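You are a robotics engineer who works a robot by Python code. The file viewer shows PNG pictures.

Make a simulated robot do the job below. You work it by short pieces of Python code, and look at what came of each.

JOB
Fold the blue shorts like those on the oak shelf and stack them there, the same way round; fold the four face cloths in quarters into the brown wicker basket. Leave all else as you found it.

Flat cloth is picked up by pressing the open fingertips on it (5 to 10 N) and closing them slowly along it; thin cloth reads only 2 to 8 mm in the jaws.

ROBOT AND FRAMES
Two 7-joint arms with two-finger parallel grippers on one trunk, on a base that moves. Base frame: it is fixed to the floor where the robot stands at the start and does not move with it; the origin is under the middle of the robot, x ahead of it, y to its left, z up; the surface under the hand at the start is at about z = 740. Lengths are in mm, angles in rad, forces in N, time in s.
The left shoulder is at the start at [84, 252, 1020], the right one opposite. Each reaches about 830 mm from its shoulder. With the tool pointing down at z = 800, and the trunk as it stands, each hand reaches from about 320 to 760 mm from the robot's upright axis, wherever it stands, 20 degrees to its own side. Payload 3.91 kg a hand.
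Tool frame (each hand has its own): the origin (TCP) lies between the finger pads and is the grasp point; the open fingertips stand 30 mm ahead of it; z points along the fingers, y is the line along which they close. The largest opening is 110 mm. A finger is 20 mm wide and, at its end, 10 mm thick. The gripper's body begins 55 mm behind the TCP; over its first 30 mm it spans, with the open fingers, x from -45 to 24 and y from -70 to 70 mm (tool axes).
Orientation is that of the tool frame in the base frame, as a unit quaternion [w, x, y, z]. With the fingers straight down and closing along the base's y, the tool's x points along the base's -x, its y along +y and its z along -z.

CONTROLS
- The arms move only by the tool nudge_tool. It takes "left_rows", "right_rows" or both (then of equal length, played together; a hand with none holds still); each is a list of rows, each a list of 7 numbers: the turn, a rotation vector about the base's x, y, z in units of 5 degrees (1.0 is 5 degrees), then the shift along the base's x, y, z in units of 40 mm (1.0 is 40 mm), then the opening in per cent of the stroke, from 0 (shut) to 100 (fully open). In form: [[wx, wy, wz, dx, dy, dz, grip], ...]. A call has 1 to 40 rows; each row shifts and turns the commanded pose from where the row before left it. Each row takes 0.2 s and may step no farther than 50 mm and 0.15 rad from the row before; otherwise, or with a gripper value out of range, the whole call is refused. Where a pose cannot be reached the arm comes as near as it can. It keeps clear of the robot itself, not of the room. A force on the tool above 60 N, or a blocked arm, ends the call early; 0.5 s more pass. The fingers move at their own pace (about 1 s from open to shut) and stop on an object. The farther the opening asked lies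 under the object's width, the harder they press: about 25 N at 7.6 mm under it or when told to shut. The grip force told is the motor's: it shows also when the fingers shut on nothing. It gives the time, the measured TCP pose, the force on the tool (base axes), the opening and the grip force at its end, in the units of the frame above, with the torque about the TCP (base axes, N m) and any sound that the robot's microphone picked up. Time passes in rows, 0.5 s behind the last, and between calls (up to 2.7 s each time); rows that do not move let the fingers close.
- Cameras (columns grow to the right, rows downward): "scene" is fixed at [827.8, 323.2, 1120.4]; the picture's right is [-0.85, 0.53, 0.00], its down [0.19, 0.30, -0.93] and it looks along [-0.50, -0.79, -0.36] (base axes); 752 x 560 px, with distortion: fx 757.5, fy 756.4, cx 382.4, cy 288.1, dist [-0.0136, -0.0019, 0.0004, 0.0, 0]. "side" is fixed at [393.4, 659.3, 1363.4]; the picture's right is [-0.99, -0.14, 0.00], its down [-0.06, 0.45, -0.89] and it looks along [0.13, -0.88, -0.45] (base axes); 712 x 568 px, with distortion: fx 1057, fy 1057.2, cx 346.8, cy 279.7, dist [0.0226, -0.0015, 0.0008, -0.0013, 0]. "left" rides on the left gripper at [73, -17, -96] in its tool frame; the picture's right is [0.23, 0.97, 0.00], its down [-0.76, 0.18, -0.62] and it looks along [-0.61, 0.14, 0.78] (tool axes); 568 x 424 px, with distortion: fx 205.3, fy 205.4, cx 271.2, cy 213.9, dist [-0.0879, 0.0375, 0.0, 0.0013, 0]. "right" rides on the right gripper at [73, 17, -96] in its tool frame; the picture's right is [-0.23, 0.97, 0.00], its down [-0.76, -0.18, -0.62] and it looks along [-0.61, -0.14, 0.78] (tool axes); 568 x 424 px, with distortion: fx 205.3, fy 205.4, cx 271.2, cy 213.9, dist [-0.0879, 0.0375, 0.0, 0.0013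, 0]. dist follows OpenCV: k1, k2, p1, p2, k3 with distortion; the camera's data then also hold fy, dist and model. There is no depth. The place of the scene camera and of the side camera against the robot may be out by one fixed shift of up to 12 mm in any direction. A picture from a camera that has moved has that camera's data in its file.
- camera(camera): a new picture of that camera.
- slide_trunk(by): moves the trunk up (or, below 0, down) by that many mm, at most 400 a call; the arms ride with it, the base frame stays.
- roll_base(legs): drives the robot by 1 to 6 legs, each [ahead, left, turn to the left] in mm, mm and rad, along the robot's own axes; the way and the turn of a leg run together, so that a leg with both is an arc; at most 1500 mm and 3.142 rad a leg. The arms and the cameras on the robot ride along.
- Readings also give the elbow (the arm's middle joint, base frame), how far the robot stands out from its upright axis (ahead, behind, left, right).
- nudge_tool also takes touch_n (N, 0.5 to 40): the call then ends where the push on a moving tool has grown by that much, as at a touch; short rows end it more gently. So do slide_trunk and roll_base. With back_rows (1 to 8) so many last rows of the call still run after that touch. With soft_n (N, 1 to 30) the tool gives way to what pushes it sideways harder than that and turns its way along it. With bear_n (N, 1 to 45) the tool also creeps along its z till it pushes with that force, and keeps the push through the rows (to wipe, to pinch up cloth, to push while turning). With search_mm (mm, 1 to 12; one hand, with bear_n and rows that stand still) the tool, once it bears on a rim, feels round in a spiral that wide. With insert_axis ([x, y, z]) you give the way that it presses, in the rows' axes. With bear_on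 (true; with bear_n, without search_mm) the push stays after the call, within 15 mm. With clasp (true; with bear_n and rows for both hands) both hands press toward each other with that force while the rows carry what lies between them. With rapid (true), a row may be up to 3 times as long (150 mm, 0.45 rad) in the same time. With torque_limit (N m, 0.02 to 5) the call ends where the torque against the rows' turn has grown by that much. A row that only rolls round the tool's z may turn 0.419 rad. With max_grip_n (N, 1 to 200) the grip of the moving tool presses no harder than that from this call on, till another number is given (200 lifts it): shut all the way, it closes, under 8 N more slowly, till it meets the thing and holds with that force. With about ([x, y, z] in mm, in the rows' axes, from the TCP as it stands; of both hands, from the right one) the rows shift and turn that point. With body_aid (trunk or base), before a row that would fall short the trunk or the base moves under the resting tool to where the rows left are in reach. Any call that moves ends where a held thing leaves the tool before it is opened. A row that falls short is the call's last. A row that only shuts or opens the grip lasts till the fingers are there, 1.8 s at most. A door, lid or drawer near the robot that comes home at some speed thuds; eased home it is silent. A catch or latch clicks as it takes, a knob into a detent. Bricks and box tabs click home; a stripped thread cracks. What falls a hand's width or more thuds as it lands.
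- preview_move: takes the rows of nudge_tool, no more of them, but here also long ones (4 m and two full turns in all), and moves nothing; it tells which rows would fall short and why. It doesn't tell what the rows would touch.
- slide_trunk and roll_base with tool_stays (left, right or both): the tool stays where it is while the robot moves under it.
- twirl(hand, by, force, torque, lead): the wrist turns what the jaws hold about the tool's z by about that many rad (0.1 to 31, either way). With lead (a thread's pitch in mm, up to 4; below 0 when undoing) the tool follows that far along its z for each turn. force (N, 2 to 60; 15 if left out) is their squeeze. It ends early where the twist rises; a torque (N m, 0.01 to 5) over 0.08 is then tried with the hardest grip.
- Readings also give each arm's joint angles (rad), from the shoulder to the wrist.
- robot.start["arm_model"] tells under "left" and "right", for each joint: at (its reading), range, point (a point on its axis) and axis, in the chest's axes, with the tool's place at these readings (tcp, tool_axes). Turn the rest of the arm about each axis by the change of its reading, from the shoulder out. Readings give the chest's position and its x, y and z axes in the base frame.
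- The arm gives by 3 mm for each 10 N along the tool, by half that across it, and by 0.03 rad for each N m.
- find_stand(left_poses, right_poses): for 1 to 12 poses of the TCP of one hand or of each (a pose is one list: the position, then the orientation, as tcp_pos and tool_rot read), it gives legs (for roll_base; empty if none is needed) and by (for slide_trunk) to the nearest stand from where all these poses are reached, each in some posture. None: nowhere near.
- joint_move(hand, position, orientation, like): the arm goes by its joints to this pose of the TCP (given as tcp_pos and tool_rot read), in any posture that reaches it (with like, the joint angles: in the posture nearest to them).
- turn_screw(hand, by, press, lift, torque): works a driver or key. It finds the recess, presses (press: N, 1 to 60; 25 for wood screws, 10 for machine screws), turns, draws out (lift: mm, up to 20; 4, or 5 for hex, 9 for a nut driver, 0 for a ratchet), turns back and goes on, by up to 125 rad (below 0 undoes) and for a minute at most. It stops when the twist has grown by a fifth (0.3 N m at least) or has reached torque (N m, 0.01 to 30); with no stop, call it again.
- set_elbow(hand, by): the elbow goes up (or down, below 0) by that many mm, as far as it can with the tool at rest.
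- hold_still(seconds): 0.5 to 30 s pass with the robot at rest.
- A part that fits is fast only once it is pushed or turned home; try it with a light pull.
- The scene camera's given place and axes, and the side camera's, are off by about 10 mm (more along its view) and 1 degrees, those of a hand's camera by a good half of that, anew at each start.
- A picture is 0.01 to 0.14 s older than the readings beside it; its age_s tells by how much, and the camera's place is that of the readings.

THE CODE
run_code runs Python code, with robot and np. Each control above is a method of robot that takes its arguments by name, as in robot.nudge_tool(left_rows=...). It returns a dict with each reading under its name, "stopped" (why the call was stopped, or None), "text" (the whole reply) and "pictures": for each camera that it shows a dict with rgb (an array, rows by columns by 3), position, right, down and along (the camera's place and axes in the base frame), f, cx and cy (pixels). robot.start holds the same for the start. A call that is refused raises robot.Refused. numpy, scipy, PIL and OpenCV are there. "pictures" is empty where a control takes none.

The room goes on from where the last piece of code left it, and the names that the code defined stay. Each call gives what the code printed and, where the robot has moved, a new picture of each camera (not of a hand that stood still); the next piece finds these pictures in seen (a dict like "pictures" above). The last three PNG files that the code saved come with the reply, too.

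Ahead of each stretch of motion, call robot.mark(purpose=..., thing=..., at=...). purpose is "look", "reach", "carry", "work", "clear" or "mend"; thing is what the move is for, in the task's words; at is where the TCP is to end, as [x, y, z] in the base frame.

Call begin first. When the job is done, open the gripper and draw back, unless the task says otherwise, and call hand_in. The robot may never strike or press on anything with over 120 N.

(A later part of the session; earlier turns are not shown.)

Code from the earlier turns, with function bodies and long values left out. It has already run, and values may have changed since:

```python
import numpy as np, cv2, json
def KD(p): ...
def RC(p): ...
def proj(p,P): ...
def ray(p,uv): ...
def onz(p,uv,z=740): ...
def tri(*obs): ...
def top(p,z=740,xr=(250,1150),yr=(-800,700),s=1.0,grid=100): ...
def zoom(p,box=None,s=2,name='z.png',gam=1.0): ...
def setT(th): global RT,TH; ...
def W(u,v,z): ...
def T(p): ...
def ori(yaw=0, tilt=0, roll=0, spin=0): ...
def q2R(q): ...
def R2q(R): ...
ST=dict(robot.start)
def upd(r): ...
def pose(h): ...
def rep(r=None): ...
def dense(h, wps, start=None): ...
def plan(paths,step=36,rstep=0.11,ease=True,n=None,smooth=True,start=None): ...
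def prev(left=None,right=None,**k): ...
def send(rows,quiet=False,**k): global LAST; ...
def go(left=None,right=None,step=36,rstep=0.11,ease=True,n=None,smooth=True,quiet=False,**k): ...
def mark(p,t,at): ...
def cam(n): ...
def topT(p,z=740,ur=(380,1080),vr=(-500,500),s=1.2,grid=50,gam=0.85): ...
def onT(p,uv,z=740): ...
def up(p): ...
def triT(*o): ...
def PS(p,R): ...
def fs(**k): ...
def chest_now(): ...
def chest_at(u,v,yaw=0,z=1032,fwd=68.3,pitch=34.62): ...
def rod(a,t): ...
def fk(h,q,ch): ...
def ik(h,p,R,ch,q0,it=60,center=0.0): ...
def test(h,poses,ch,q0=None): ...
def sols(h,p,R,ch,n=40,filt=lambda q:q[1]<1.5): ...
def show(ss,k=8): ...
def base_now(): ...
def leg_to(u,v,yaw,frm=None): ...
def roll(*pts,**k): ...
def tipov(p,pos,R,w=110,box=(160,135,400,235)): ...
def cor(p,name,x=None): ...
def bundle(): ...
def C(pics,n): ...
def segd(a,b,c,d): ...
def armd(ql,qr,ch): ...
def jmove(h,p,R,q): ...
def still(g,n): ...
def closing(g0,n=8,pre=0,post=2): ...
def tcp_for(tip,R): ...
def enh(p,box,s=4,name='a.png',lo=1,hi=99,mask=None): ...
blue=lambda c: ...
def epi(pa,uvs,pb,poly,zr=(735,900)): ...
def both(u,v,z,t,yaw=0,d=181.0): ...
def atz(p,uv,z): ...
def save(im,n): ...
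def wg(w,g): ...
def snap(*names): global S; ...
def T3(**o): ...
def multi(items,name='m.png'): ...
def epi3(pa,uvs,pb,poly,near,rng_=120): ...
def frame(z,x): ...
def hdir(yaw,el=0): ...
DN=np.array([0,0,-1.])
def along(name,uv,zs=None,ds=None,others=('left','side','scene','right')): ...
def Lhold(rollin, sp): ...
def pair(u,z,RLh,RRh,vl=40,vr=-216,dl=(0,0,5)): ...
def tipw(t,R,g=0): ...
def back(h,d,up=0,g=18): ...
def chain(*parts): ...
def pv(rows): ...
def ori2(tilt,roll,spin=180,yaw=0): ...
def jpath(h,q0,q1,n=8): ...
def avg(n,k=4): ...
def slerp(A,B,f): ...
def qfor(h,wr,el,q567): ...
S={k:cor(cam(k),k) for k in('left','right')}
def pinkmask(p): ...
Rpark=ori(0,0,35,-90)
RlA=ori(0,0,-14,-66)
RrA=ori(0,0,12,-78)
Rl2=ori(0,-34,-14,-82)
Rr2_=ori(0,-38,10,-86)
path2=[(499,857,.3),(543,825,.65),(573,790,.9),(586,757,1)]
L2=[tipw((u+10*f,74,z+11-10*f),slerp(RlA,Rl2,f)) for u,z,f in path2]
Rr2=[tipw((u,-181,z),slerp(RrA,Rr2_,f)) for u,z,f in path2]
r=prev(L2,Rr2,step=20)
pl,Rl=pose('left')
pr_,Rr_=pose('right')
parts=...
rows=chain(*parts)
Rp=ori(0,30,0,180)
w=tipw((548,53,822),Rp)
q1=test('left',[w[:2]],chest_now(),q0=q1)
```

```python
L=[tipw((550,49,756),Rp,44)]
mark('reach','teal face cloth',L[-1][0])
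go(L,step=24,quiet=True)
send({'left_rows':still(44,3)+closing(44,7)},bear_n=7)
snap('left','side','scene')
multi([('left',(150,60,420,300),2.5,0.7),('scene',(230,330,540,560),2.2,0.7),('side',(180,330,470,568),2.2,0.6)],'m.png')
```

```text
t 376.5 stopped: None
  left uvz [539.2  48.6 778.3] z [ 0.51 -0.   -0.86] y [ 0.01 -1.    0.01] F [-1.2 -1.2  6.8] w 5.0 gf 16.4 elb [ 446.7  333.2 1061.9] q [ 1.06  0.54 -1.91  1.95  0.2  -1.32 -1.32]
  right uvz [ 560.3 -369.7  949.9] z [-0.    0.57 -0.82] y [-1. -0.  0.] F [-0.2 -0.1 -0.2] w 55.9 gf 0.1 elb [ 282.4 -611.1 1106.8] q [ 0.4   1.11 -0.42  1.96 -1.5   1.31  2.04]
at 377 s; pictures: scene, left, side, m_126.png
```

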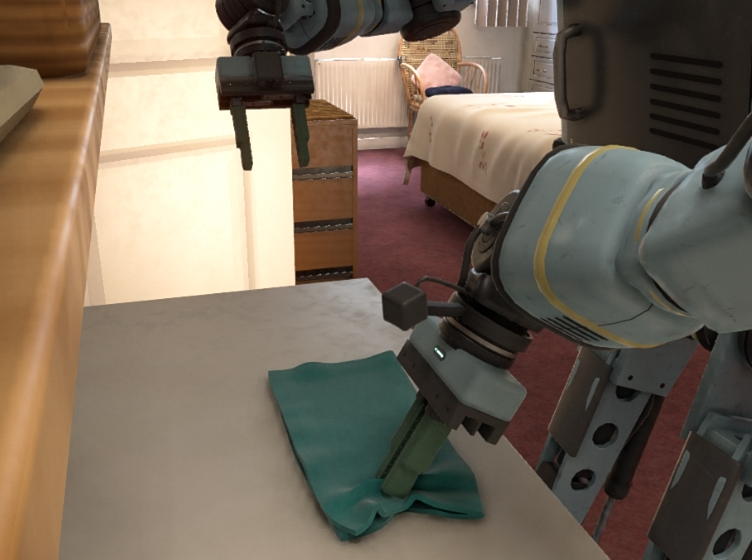

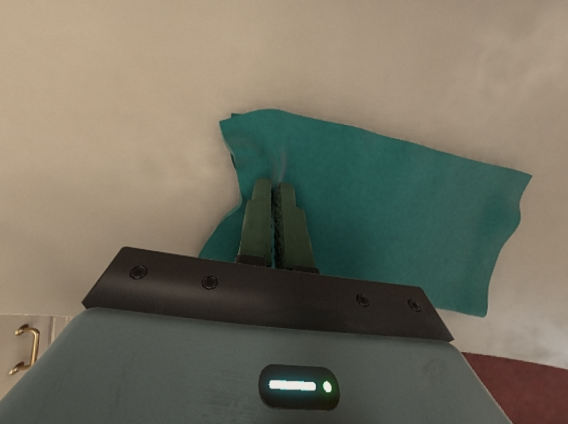

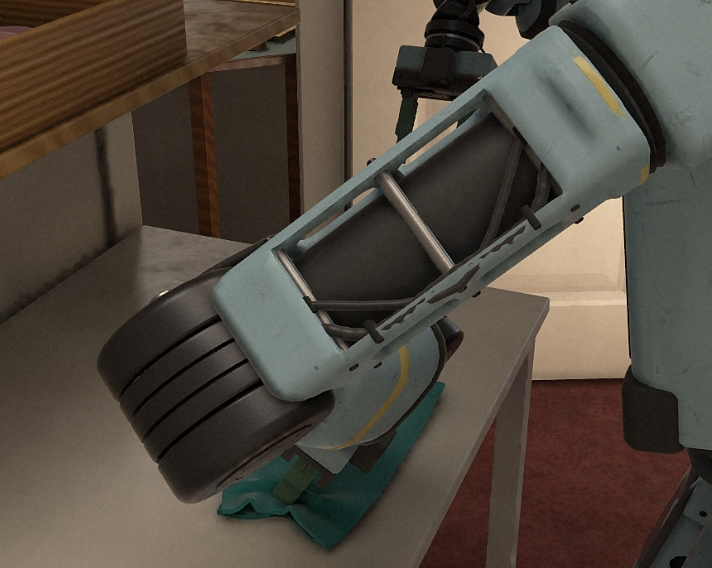

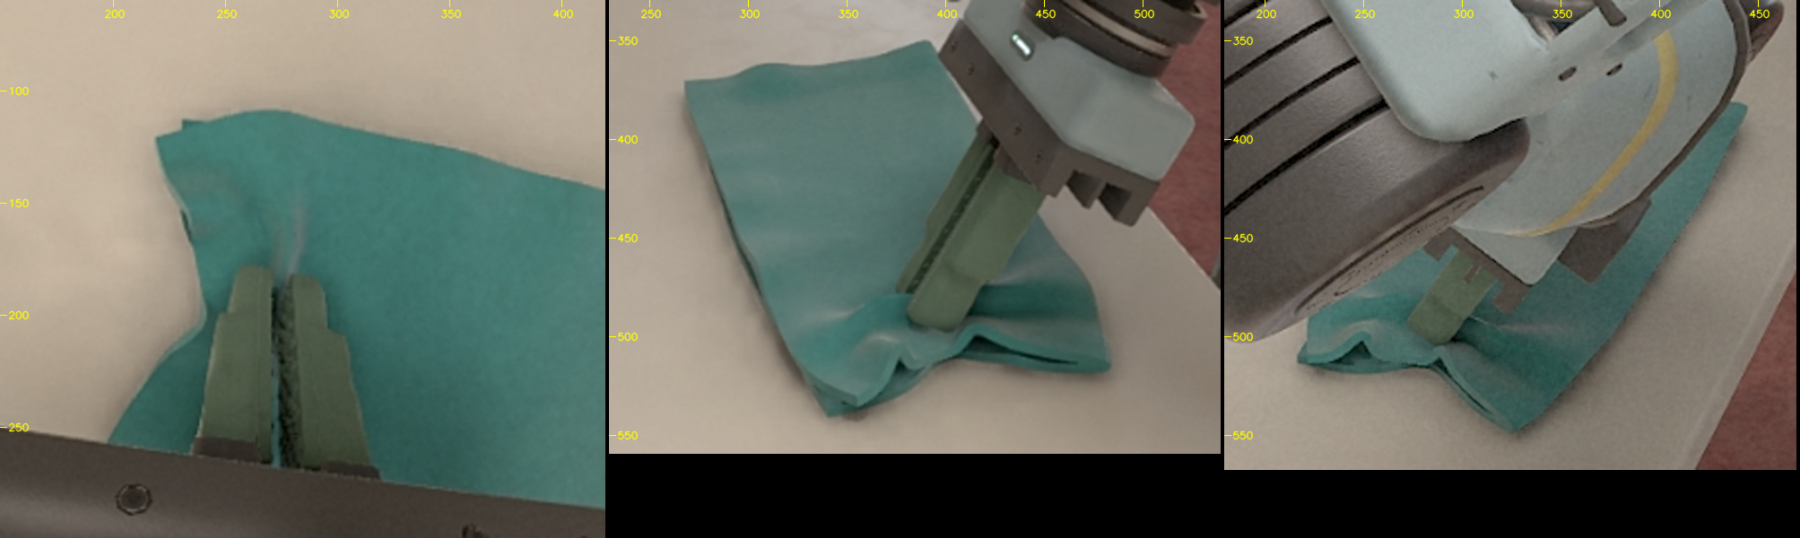

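```python
p,R=pose('left')
L=[(p+W(0,-6,35),R,0)]
mark('carry','teal face cloth',L[-1][0]);go(L,step=14)
snap('left','side','scene')
multi([('scene',(270,380,520,560),3.4,0.6),('side',(180,400,400,568),3.4,0.55)],'m.png')
```

```text
t 377.6 stopped: None
  left uvz [538.9  43.4 810.6] z [ 0.5  -0.   -0.86] y [ 0.01 -1.    0.  ] F [ 0.2 -0.8 -0.6] w 4.6 gf 15.4 elb [ 453.5  336.1 1072.9] q [ 1.1   0.55 -1.88  2.04  0.25 -1.4  -1.34]
  right uvz [ 560.7 -369.7  950.1] z [-0.    0.57 -0.82] y [-1. -0.  0.] F [-0.2 -0.3 -0.1] w 55.9 gf 0.1 elb [ 282.4 -611.1 1106.8] q [ 0.4   1.11 -0.42  1.96 -1.5   1.31  2.04]
at 378 s; pictures: scene, left, side, m_127.png
```

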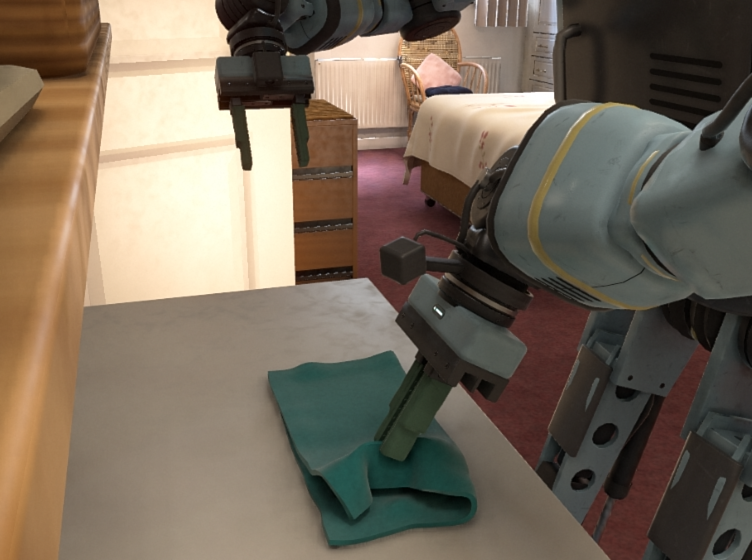

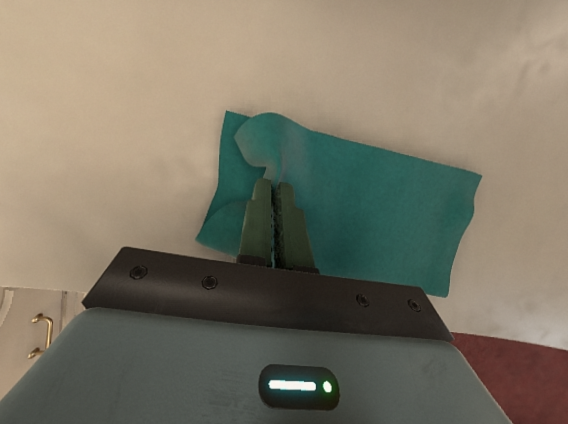

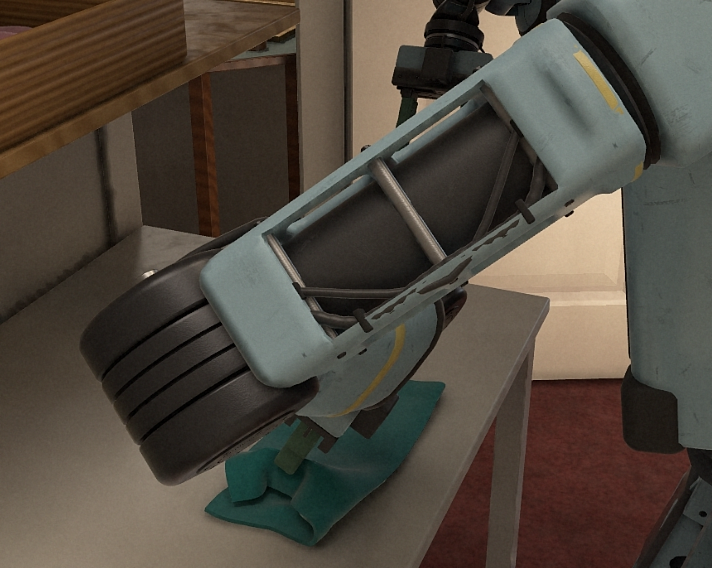

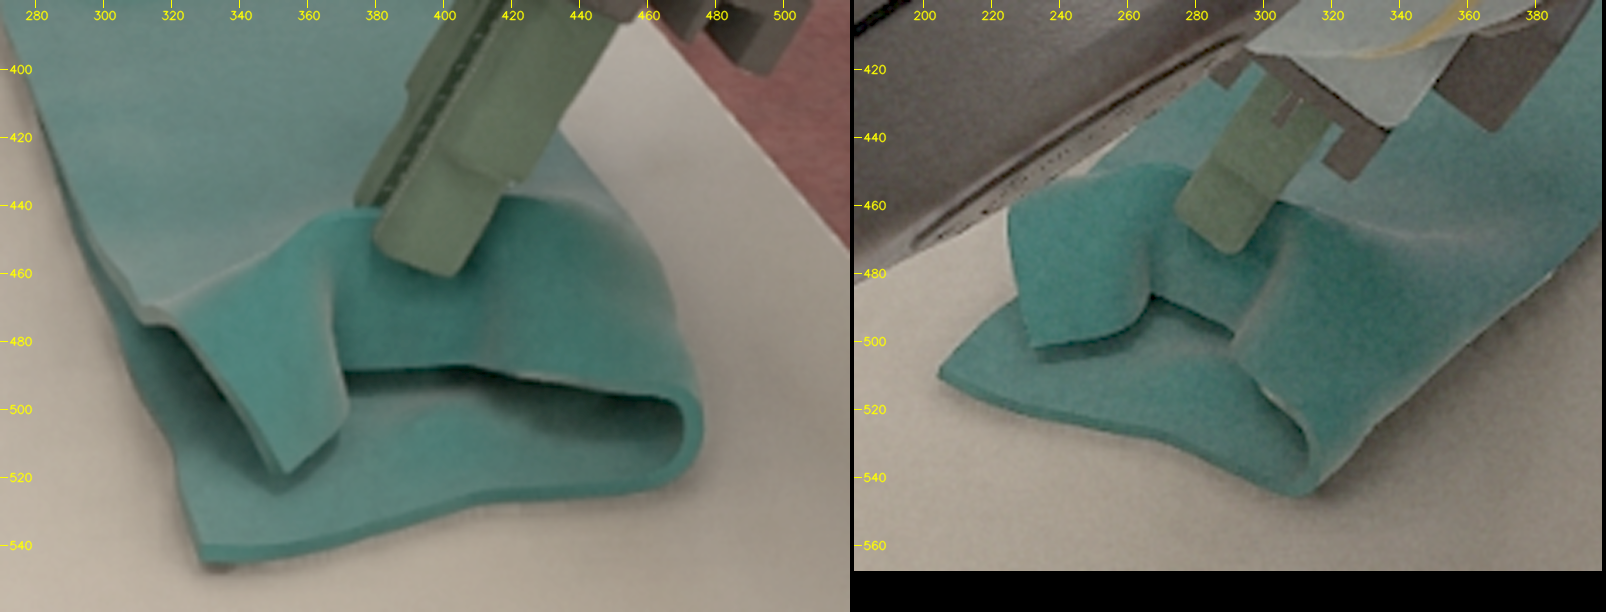

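```python
L=[tipw((554,38,772),Rp),tipw((553,45,757),Rp)]
mark('mend','teal face cloth',L[-1][0]);go(L,step=12,quiet=True)
dv=W(0,1,0)/40
rows=still(0,2)+[[0,0,0,float(dv[0]*1.5),float(dv[1]*1.5),0.,float(g)] for g in(10,18,26,34,40)]+still(40,1)
send({'left_rows':rows},bear_n=3)
snap('left','side','scene')
multi([('scene',(270,380,520,560),3.4,0.6),('side',(180,400,400,568),3.4,0.55)],'m.png')
save(topT(S['left'],746,(420,700),(-200,160),3,50),'t.png')
```

```text
t 380.9 stopped: None
  left uvz [538.5  52.8 781.8] z [ 0.5  -0.   -0.87] y [-0. -1.  0.] F [ 0.1 -1.1  0.7] w 44.1 gf 0.1 elb [ 445.4  339.1 1065.1] q [ 1.07  0.56 -1.9   1.97  0.21 -1.32 -1.34]
  right uvz [ 560.7 -369.7  949.8] z [-0.    0.57 -0.82] y [-1. -0.  0.] F [-0.4 -0.3 -0.2] w 55.9 gf 0.0 elb [ 282.4 -611.1 1106.8] q [ 0.4   1.11 -0.42  1.96 -1.5   1.31  2.04]
at 381 s; pictures: scene, left, side, m_128.png, t_129.png
```

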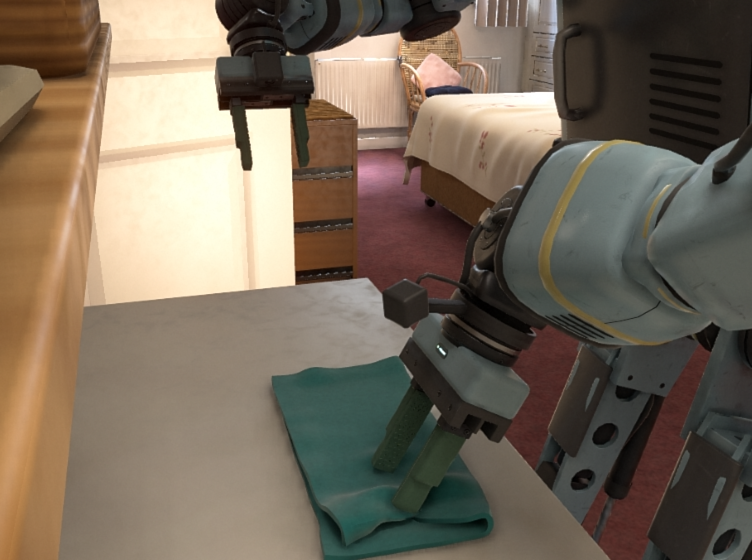

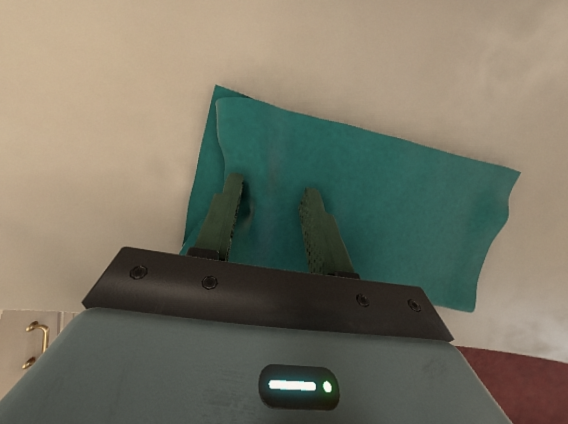

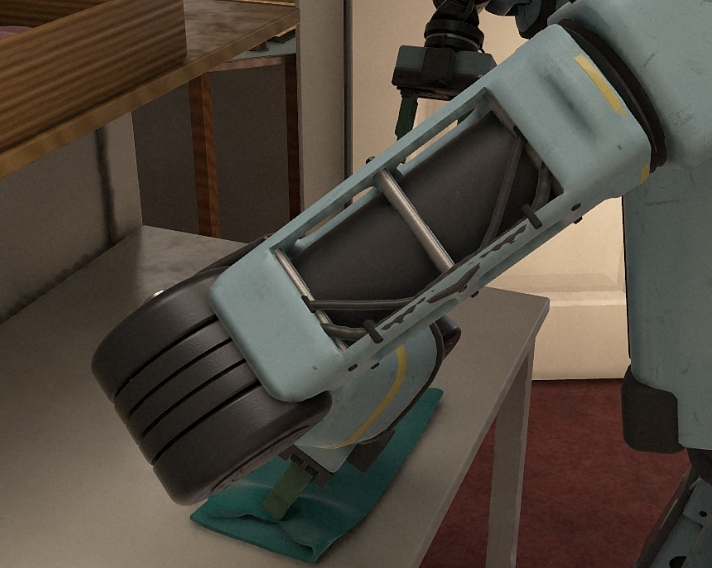

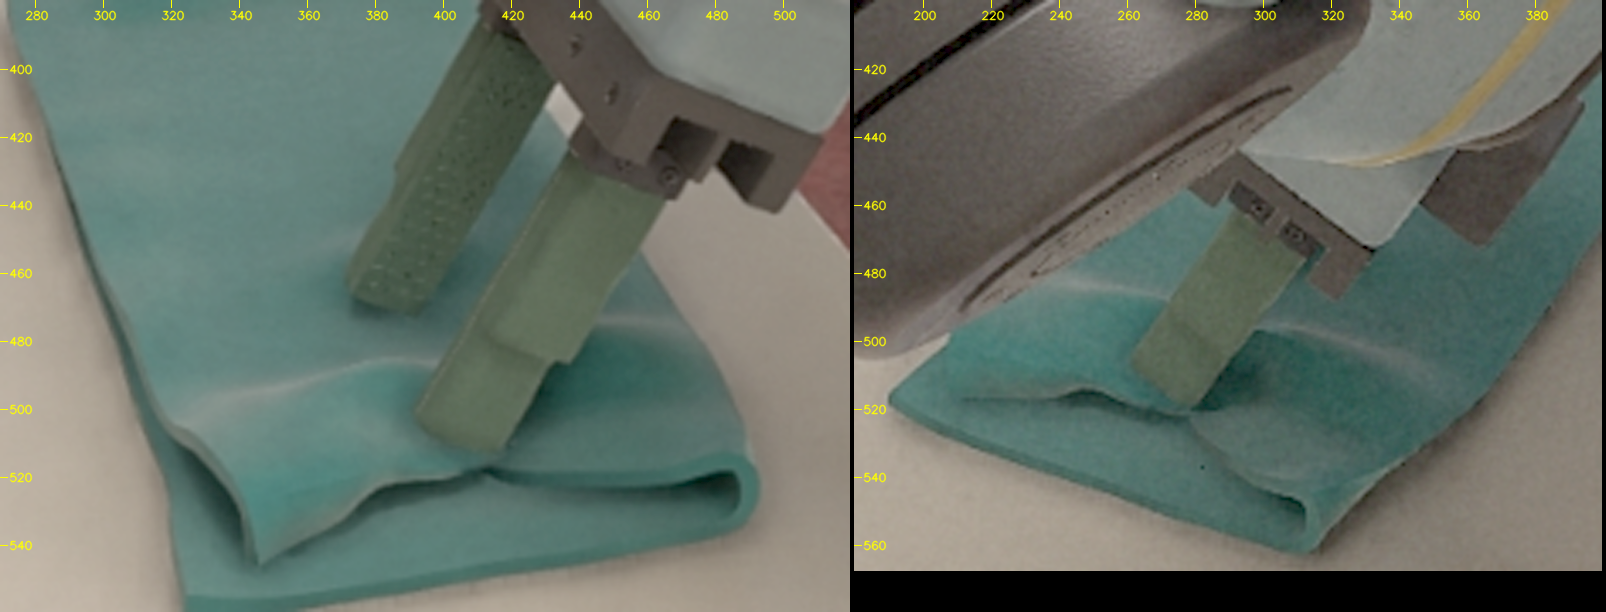

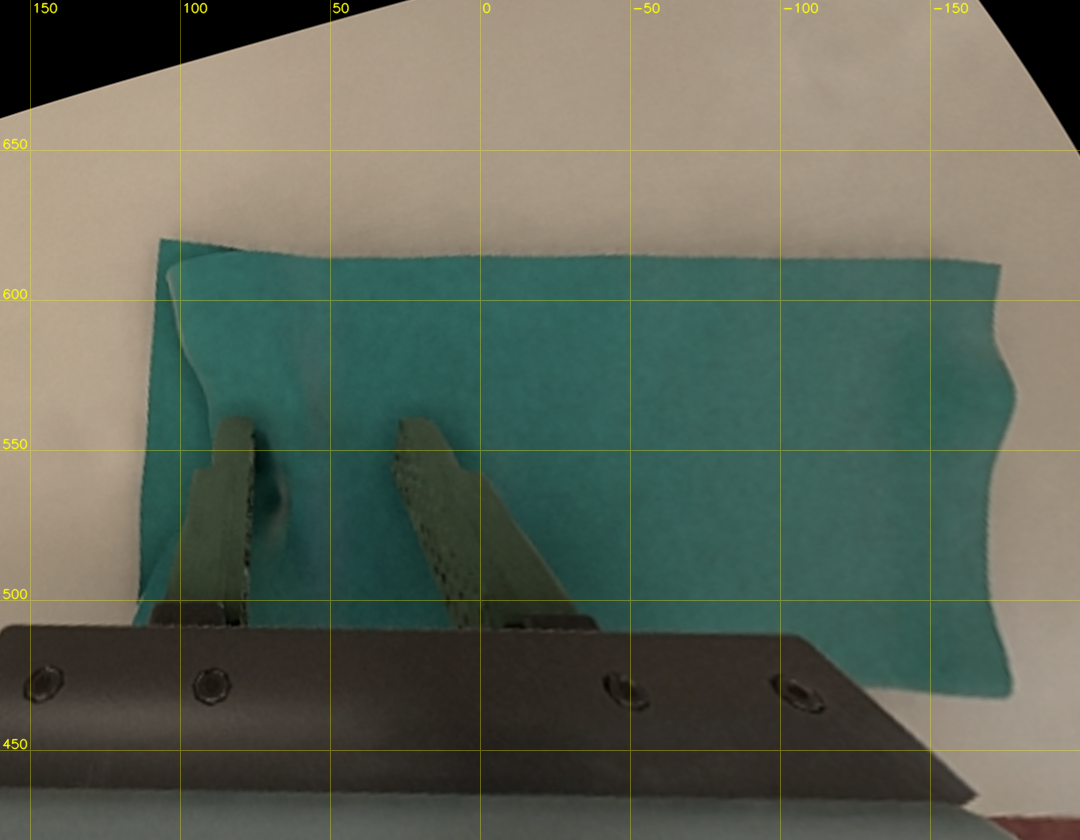

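```python
L=[tipw((548,45,800),Rp,40)]
mark('mend','teal face cloth',L[-1][0]);go(L,step=20,quiet=True)
snap('left','side','scene')
multi([('scene',(270,380,520,560),3.4,0.6),('side',(180,400,400,568),3.4,0.55)],'m.png')
enh(S['left'],(170,90,380,280),5,'a.png',mask=lambda c:c[...,1]>1.45*c[...,0])
```

```text
at 382 s; pictures: scene, left, side, m_130.png, a_131.png
```

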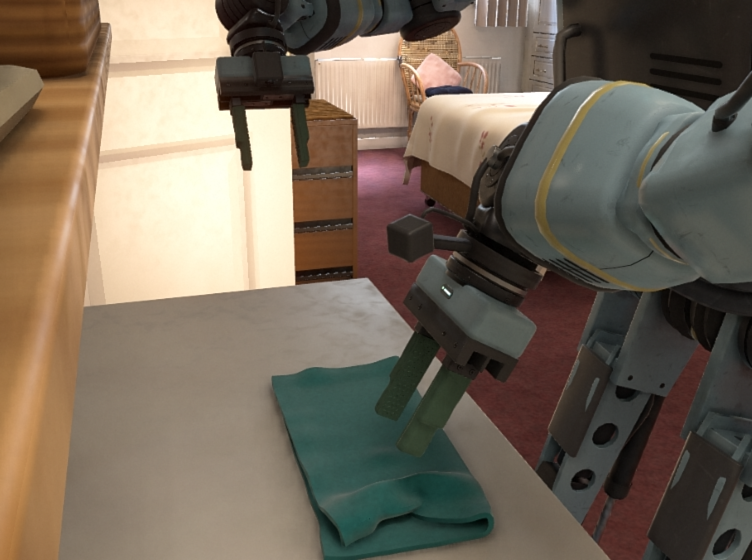

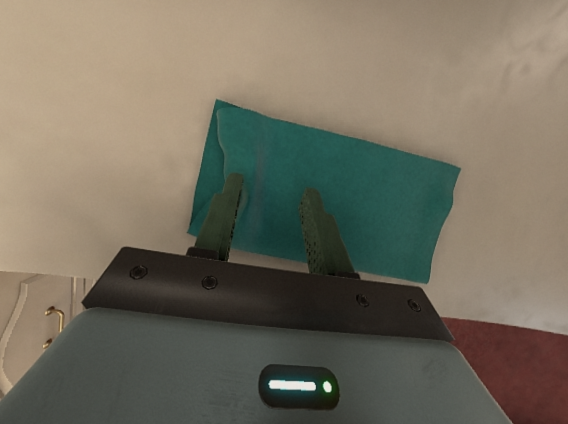

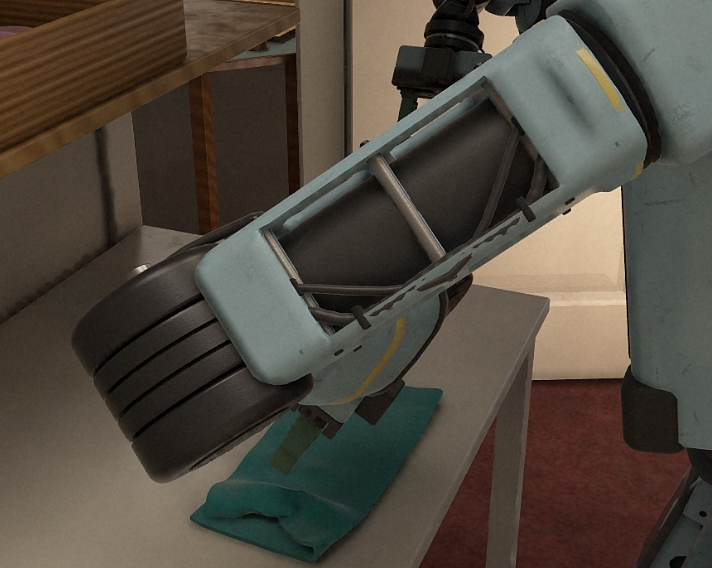

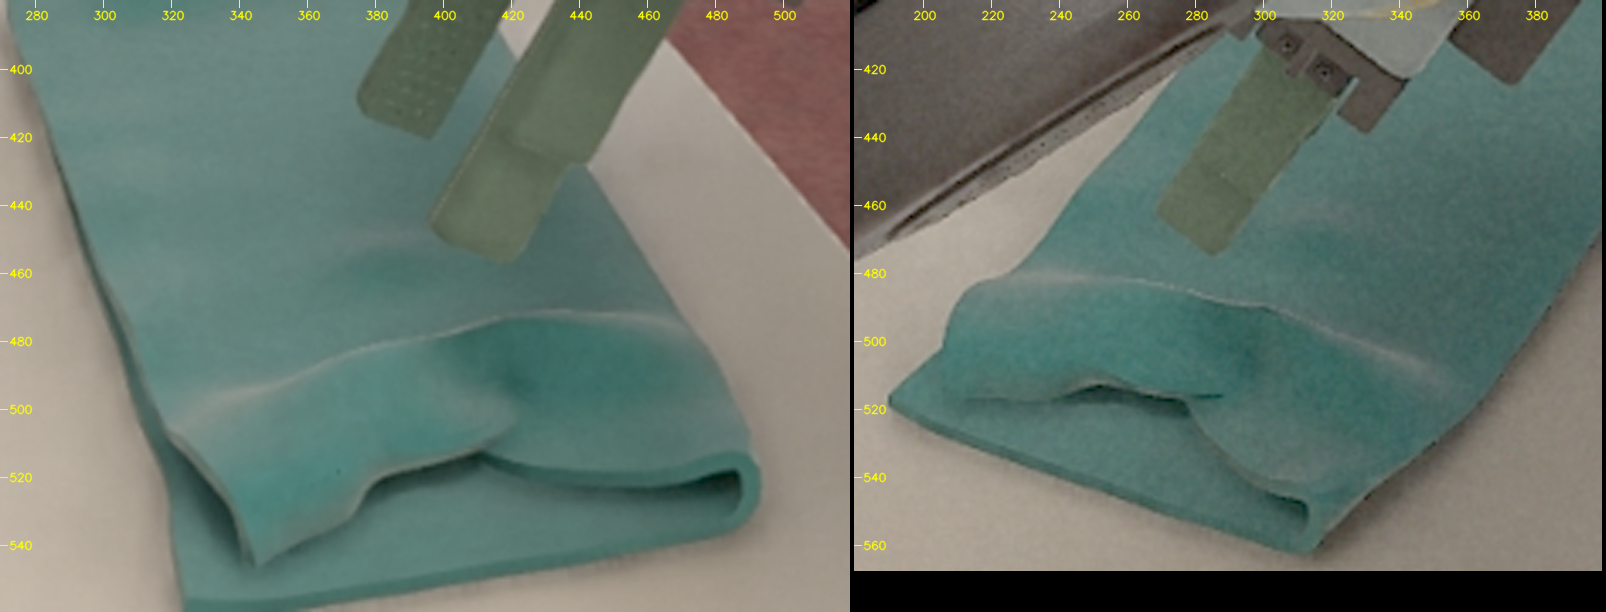

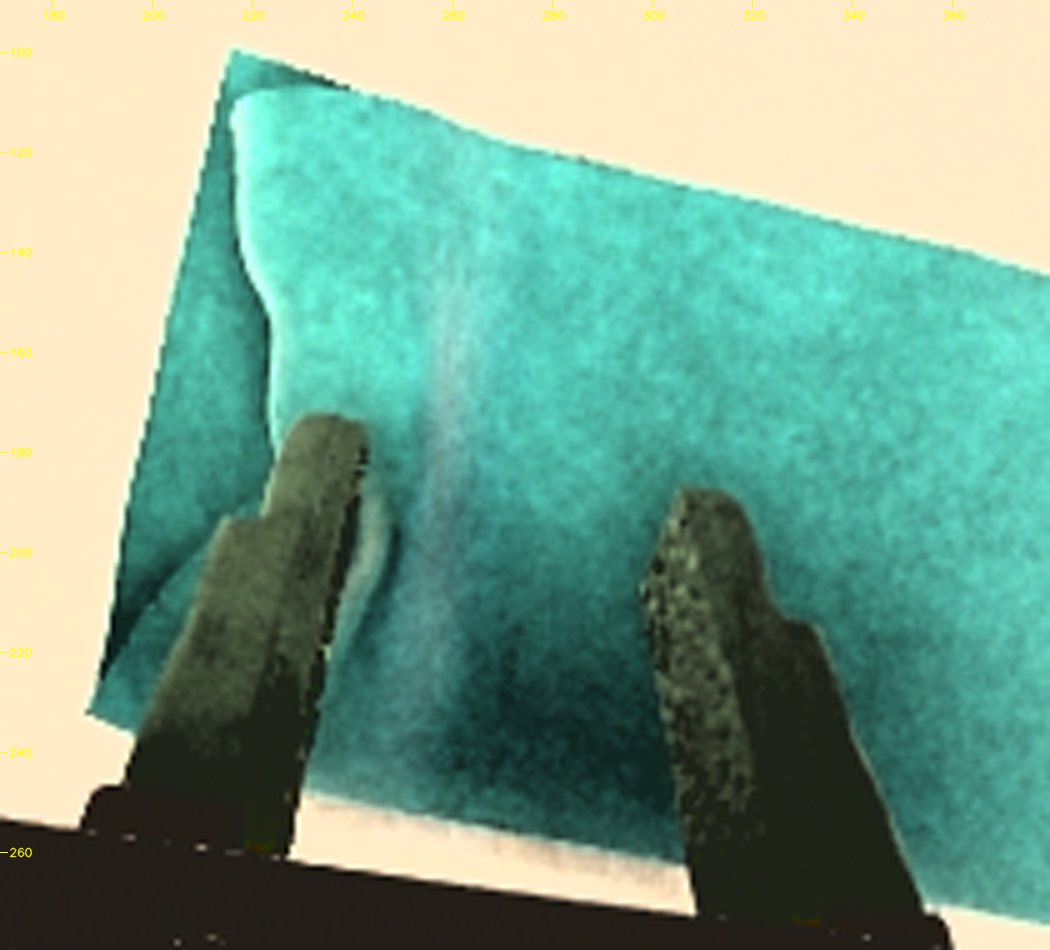

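```python
L=[tipw((550,15,757),Rp,40)]
mark('reach','teal face cloth',L[-1][0]);go(L,step=20,quiet=True)
ev=W(0,1,0)
steps=[0,0,0,6,14,24]+[30]*10+[26,18,9,3,0,0,-8,-10,-6,0]
print(sum(s for s in steps if s>0),sum(steps))
rows=[[0,0,0,float(ev[0]*s/40),float(ev[1]*s/40),0.,40.] for s in steps]
if pv({'left_rows':rows}):
    mark('work','teal face cloth',L[-1][0]+ev*sum(steps));send({'left_rows':rows},bear_n=4)
    te1=avg('left',2);save(topT(te1,745,(420,700),(180,540),3,50),'t.png')
    enh(te1,(120,60,400,280),4,'a.png',mask=lambda c:c[...,1]>1.45*c[...,0])
```

```text
400 376
26 rows: every row is in reach
t 388.7 stopped: None
  left uvz [539.  392.5 777.8] z [ 0.5   0.01 -0.86] y [ 0.01 -1.   -0.01] F [-0.6  1.6  4.4] w 44.2 gf 0.0 elb [ 293.1  503.5 1186.1] q [ 1.12  1.34 -1.96  1.83  0.12 -0.48 -1.59]
  right uvz [ 560.6 -369.7  949.8] z [-0.    0.57 -0.82] y [-1. -0.  0.] F [-0.3 -0.3 -0.1] w 55.9 gf 0.2 elb [ 282.4 -611.1 1106.8] q [ 0.4   1.11 -0.42  1.96 -1.5   1.31  2.04]
at 389 s; pictures: scene, left, side, t_132.png, a_133.png
```

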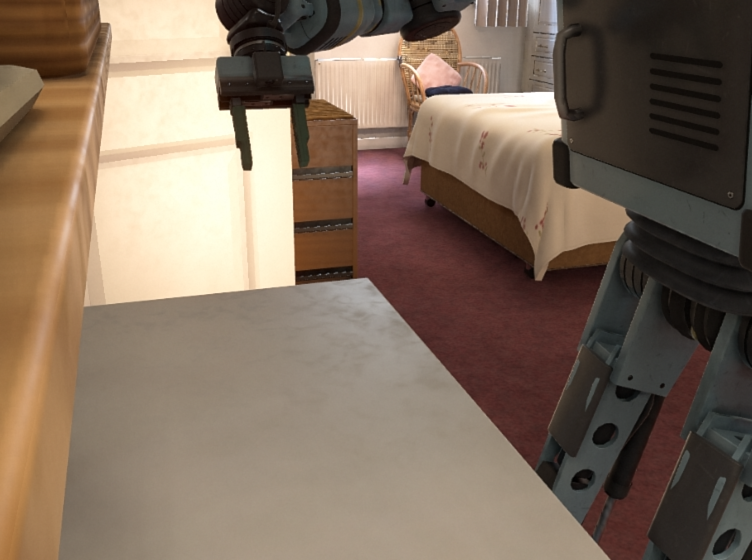

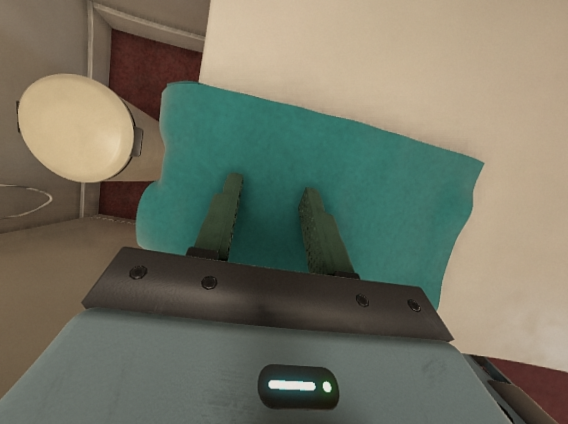

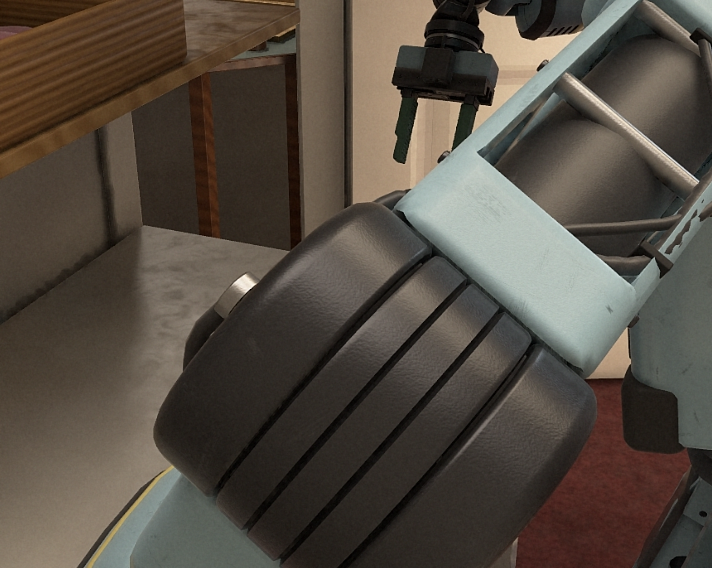

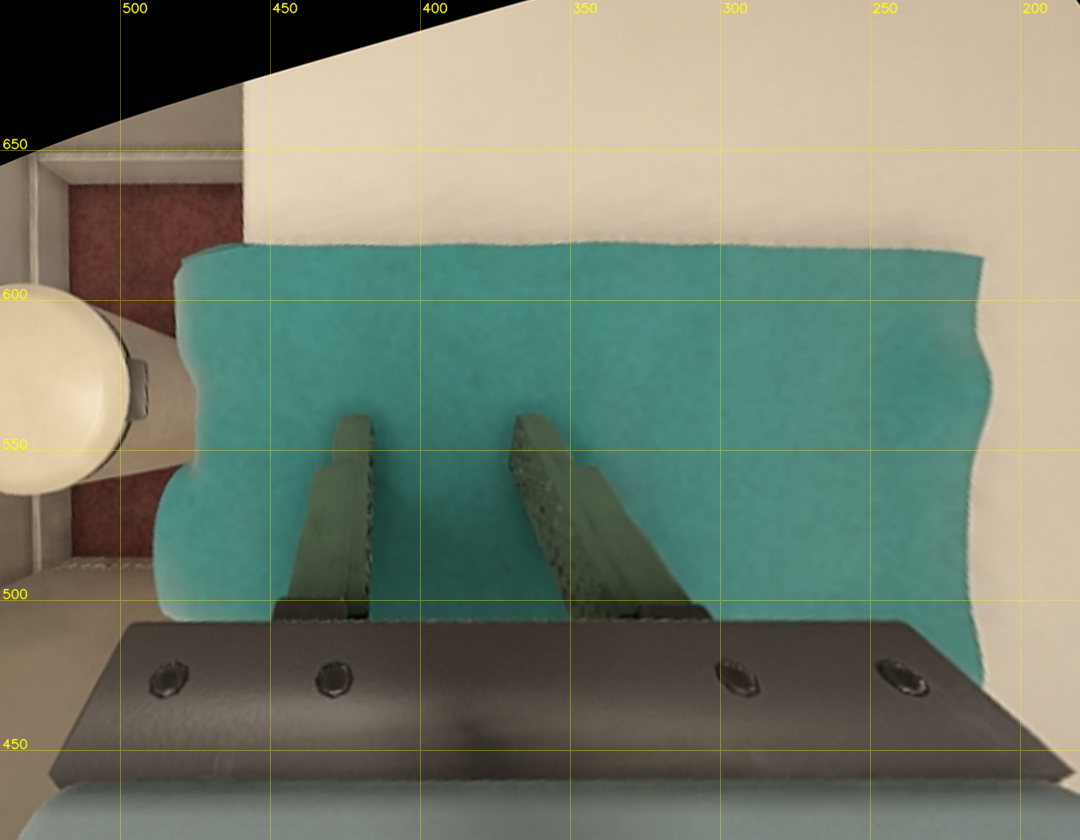

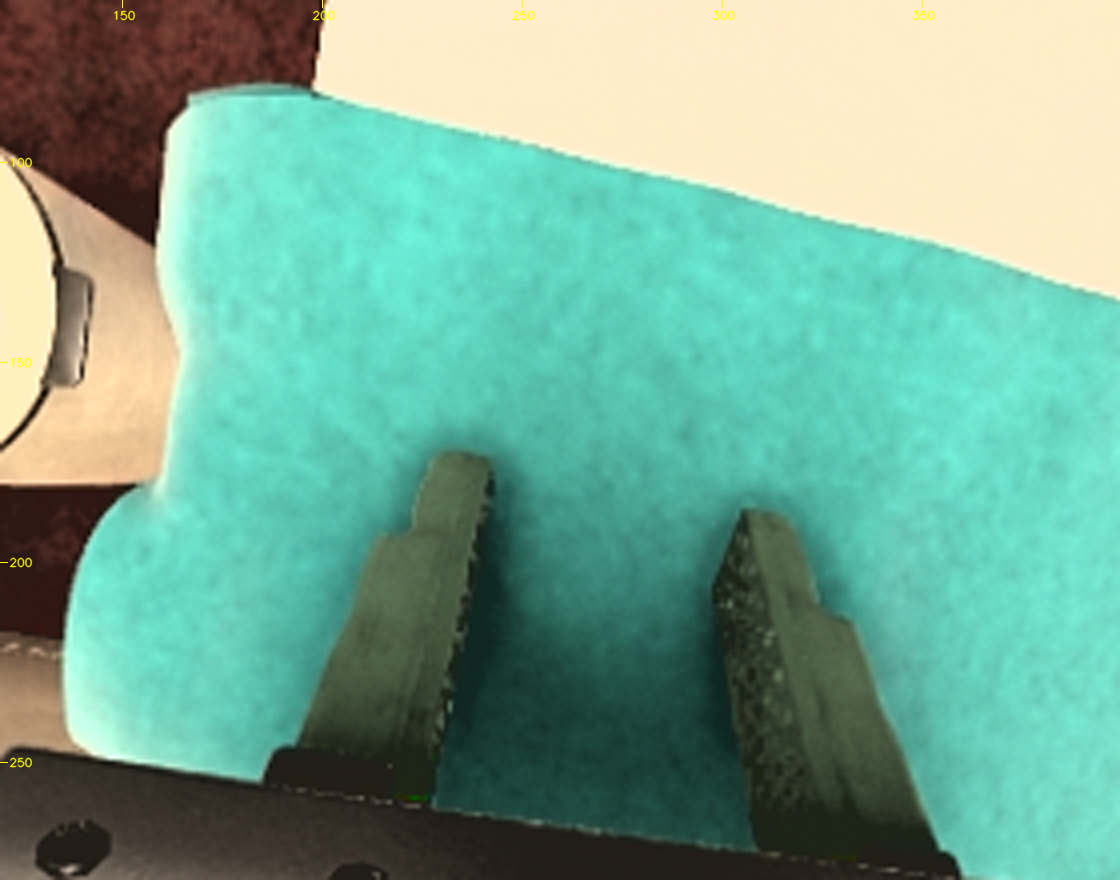

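```python
def synth(h,p,R):
    q=dict(S[h] if h in S else te1);p0,R0_=pose(h);ref=cor(cam(h),h);q=dict(ref);M=(R*R0_.inv())
    q['position']=p+M.apply(np.array(ref['position'])-p0)
    for k in('right','down','along'): q[k]=M.apply(ref[k])
    return q
a=synth('left',W(593.9,38.2,1104.6),ori(140,0,-18,90));b=synth('right',W(515.6,-129.6,861.4),frame(hdir(60,-18),DN))
print('fan base',onT(a,[(515,232)],760),'fan hub',triT((a,(566,290)),(b,(562,152))),'rim',triT((a,(507,290)),(b,(492,160))))
print('dresser corners',onT(a,[(452,174),(433,248)],750))
ch=chest_at(203,50)
for nm,w in[('pre',tipw((535,510,745),ori2(30,-68))),('grip',tipw((552,462,735),ori2(30,-68))),('high',tipw((865,165,1420),ori2(30,-62))),('fold',tipw((865,15,1245),ori2(30,-45))),('end',tipw((865,150,1135),ori2(30,-35))),('yellow',tipw((880,260,752),ori(0,60,0,180)))]:
    print(nm,end=' ');test('left',[w[:2]],ch,q0=[1.1,1.2,-1.9,1.2,0.1,0.8,-1.3] if nm in('pre','grip') else [1.7,0.5,-1.3,1.3,1.3,-1.1,-2.1])
```

```text
fan base [[ 49.2 949.7 760. ]] fan hub (array([ 151. ,  725.3, 1012.1]), [8.3, 8.3]) rim (array([ 260.1,  704. , 1014.4]), [4.0, 4.0])
dresser corners [[ 301.3  512.1  750. ]
 [ 292.6 1035.9  750. ]]
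pre left [520.  534.1 754.7] err 0.0 0.0 q [ 1.35  1.84 -1.68  1.75  0.21  1.06 -1.09] elbow [ 246.  631. 1061.] wrist [425. 687. 816.]
grip left [537.  486.1 744.7] err 0.0 0.0 q [ 1.37  1.8  -1.69  1.87  0.23  0.9  -1.12] elbow [ 254.  633. 1051.] wrist [442. 639. 806.]
high left [ 850.   187.9 1432.2] err 24.4 0.051 q [ 2.88  0.05 -0.04  0.21  0.91 -1.57 -2.39] elbow [ 521.  317. 1259.] wrist [ 732.  331. 1485.]
fold left [ 850.    33.4 1263.4] err 0.0 0.0 q [ 2.59  0.08 -0.95  0.84  1.49 -1.41 -2.05] elbow [ 586.  303. 1172.] wrist [ 755.  150. 1380.]
end left [ 850.   164.9 1156.3] err 0.0 0.0 q [ 2.37  0.47 -1.    1.33  1.5  -1.47 -2.08] elbow [ 587.  430. 1097.] wrist [ 755.  259. 1291.]
yellow left [854. 260. 767.] err 0.0 0.0 q [ 1.72  0.78 -1.47  1.85  0.16 -1.08 -1.72] elbow [521. 514. 911.] wrist [689. 260. 862.]
at 389 s; pictures: none, as the robot has not moved
```

```python
X=W(120,800,1000)[None];cands=[]
for n in ['P%d'%i for i in range(18)]+['SA','S']:
    for k,p in globals()[n].items():
        if k in('left','right') and isinstance(p,dict) and 'rgb' in p:
            d=X[0]-np.array(p['position'])
            if d@np.array(p['along'])>0.45*np.linalg.norm(d):
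                uv=proj(p,X)[0]
                if 0<uv[0]<568 and 0<uv[1]<424: cands.append((n,k,p));print(n,k,uv.round(),T(p['position']))
for n in ['Q','Q2','Q3','pr','pl','P18a','P18l','P18','Qa']:
    p=globals()[n]
    if isinstance(p,dict) and 'rgb' in p and p['rgb'].shape[1]==568:
        d=X[0]-np.array(p['position'])
        if d@np.array(p['along'])>0.45*np.linalg.norm(d):
            uv=proj(p,X)[0]
            if 0<uv[0]<568 and 0<uv[1]<424: cands.append((n,'',p));print(n,uv.round(),T(p['position']))
if cands:
    ims=[zoom(p,None,1,None) for n,k,p in cands[:9]]
    while len(ims)%3: ims.append(ims[0]*0)
    save(np.vstack([np.hstack(ims[i:i+3]) for i in range(0,len(ims),3)]),'m.png')
c=synth('right',W(491.7,-130.8,857.5),frame(hdir(62,-14),DN));d=synth('left',W(590.1,48.5,1096.1),ori(0,0,-5,-62))
print(triT((c,(545,135)),(d,(563,395))),triT((c,(472,155)),(d,(497,345))),onT(d,[(465,312)],760))
```

```text
Qa [459. 137.] [ 551.1 -177.2  806. ]
(array([  94.3,  756.9, 1012. ]), [6.6, 6.6]) (array([ 269.4,  523.8, 1001. ]), [16.9, 16.9]) [[ 35.6 907.8 760. ]]
at 389 s; pictures: m_134.png
```

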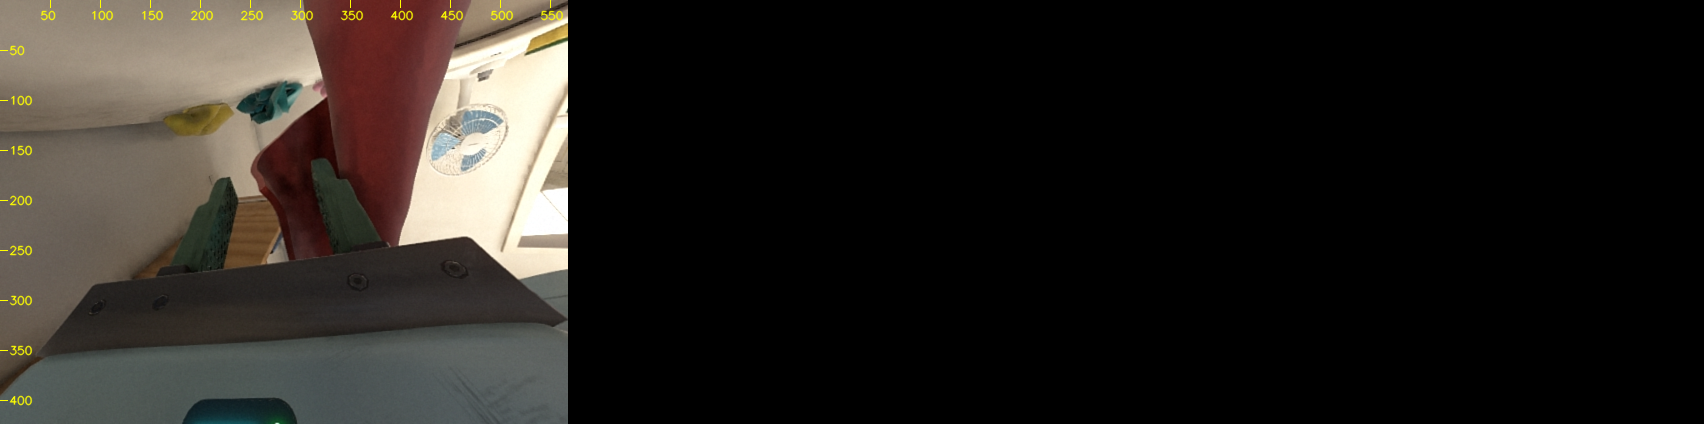

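```python
up=lambda u,v:chest_at(u,v,0,z=1258.7,fwd=-12.7,pitch=8.3)
print(base_now(),T(up(203,-65)[0]),T(chest_now()[0]))
for vb in(30,60):
  ch=up(203,vb);print('vb',vb)
  for nm,w in[('pre',tipw((535,510,745),ori2(30,-65))),('grip',tipw((552,462,735),ori2(30,-65))),('high',tipw((865,165,1425),ori2(35,-65))),('fold',tipw((865,15,1245),ori2(30,-45))),('end',tipw((865,150,1135),ori2(30,-35))),('yellow',tipw((880,260,752),ori(0,60,0,180)))]:
    print(nm,end=' ');test('left',[w[:2]],ch,q0=[1.1,1.2,-1.9,1.2,0.1,0.8,-1.3] if nm in('pre','grip') else [1.7,0.5,-1.3,1.3,1.3,-1.1,-2.1])
```

```text
(np.float64(202.7), np.float64(-65.4), np.float64(-0.0)) [ 190.3  -65.  1258.7] [ 196.5  -66.3 1257. ]
vb 30
pre left [520.  533.5 756. ] err 0.0 0.0 q [ 0.71  1.   -1.84  0.65  0.49  1.35 -1.27] elbow [ 314.  546. 1079.] wrist [425. 683. 826.]
grip left [537.  485.5 746. ] err 0.0 0.0 q [ 0.75  1.01 -1.83  0.83  0.48  1.18 -1.31] elbow [ 319.  548. 1085.] wrist [442. 635. 816.]
high left [ 847.8  187.3 1435.4] err 0.0 0.0 q [ 1.86  0.5  -0.95  1.05  1.75 -1.09 -2.2 ] elbow [ 508.  420. 1318.] wrist [ 739.  328. 1501.]
fold left [ 850.    33.4 1263.4] err 0.0 0.0 q [ 1.74  0.26 -1.18  1.12  1.46 -1.03 -2.1 ] elbow [ 538.  342. 1274.] wrist [ 755.  150. 1380.]
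end left [ 850.   164.9 1156.3] err 0.0 0.0 q [ 1.59  0.55 -1.24  1.3   1.45 -1.01 -2.28] elbow [ 507.  432. 1228.] wrist [ 755.  259. 1291.]
yellow left [854. 260. 767.] err 0.0 0.0 q [ 0.95  0.3  -1.33  0.71 -0.44 -0.4  -1.39] elbow [ 450.  352. 1034.] wrist [689. 260. 862.]
vb 60
pre left [520.  533.5 756. ] err 0.0 0.0 q [ 0.74  1.06 -1.84  0.86  0.48  1.21 -1.32] elbow [ 309.  588. 1096.] wrist [425. 683. 826.]
grip left [537.  485.5 746. ] err 0.0 0.0 q [ 0.76  1.04 -1.82  0.98  0.49  1.07 -1.36] elbow [ 316.  584. 1093.] wrist [442. 635. 816.]
high left [ 847.8  187.3 1435.4] err 0.0 0.0 q [ 1.87  0.46 -0.96  1.06  1.71 -1.06 -2.15] elbow [ 514.  436. 1320.] wrist [ 739.  328. 1501.]
fold left [ 850.    33.4 1263.4] err 0.0 0.0 q [ 1.75  0.19 -1.18  1.07  1.43 -1.02 -2.07] elbow [ 542.  348. 1277.] wrist [ 755.  150. 1380.]
end left [ 850.   164.9 1156.3] err 0.0 0.0 q [ 1.6   0.49 -1.26  1.29  1.42 -1.01 -2.22] elbow [ 516.  444. 1230.] wrist [ 755.  259. 1291.]
yellow left [854. 260. 767.] err 0.0 0.0 q [ 0.97  0.24 -1.4   0.69 -0.42 -0.45 -1.36] elbow [ 456.  364. 1036.] wrist [689. 260. 862.]
at 389 s; pictures: none, as the robot has not moved
```

```python
Rg=ori2(30,-65)
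mark('reach','teal face cloth',tipw((552,462,738),Rg)[0])
go([tipw((540,398,812),ori2(30,-8),44)],step=30,quiet=True)
roll((203,40,0))
L=[tipw((532,520,785),ori2(30,-40),44),tipw((528,520,745),Rg,44)]
r=prev(L,step=30)
if 'fall short' not in r['text']:
    go(L,step=30)
    te2=avg('left',3);zoom(te2,(120,30,420,290),4.5,'z.png',0.7)
```

```text
t 392.1 stopped: None
  left uvz [525.6 506.5 835.8] z [ 0.5  -0.13 -0.86] y [ 0.   -0.99  0.15] F [-0.2 -1.  -0.3] w 47.2 gf 0.0 elb [ 243.6  624.  1226. ] q [ 1.27  1.54 -1.99  1.95  0.54 -0.32 -1.98]
  right uvz [ 560.5 -263.   949.8] z [-0.    0.57 -0.82] y [-1. -0.  0.] F [-0.2 -0.4 -0.2] w 55.9 gf 0.1 elb [ 282.4 -504.6 1107. ] q [ 0.4   1.11 -0.42  1.96 -1.5   1.31  2.04]
base (np.float64(206.5), np.float64(38.5), np.float64(0.3)) [410.0, 280.0, 650.0, 620.0] chest [ 196.3   40.6 1257.2]
10 rows: left hand would fall short: row 3, 4, 5, 6, 7, 8, 9, 10 (row 3: joint 7 at its end (1 is at the shoulder); short by 8.0 mm and 0.105 rad; another posture of the arm reaches the last pose; with body_aid the robot looks for a place from which the rows are in reach)
at 392 s; pictures: scene, right, left, side
```

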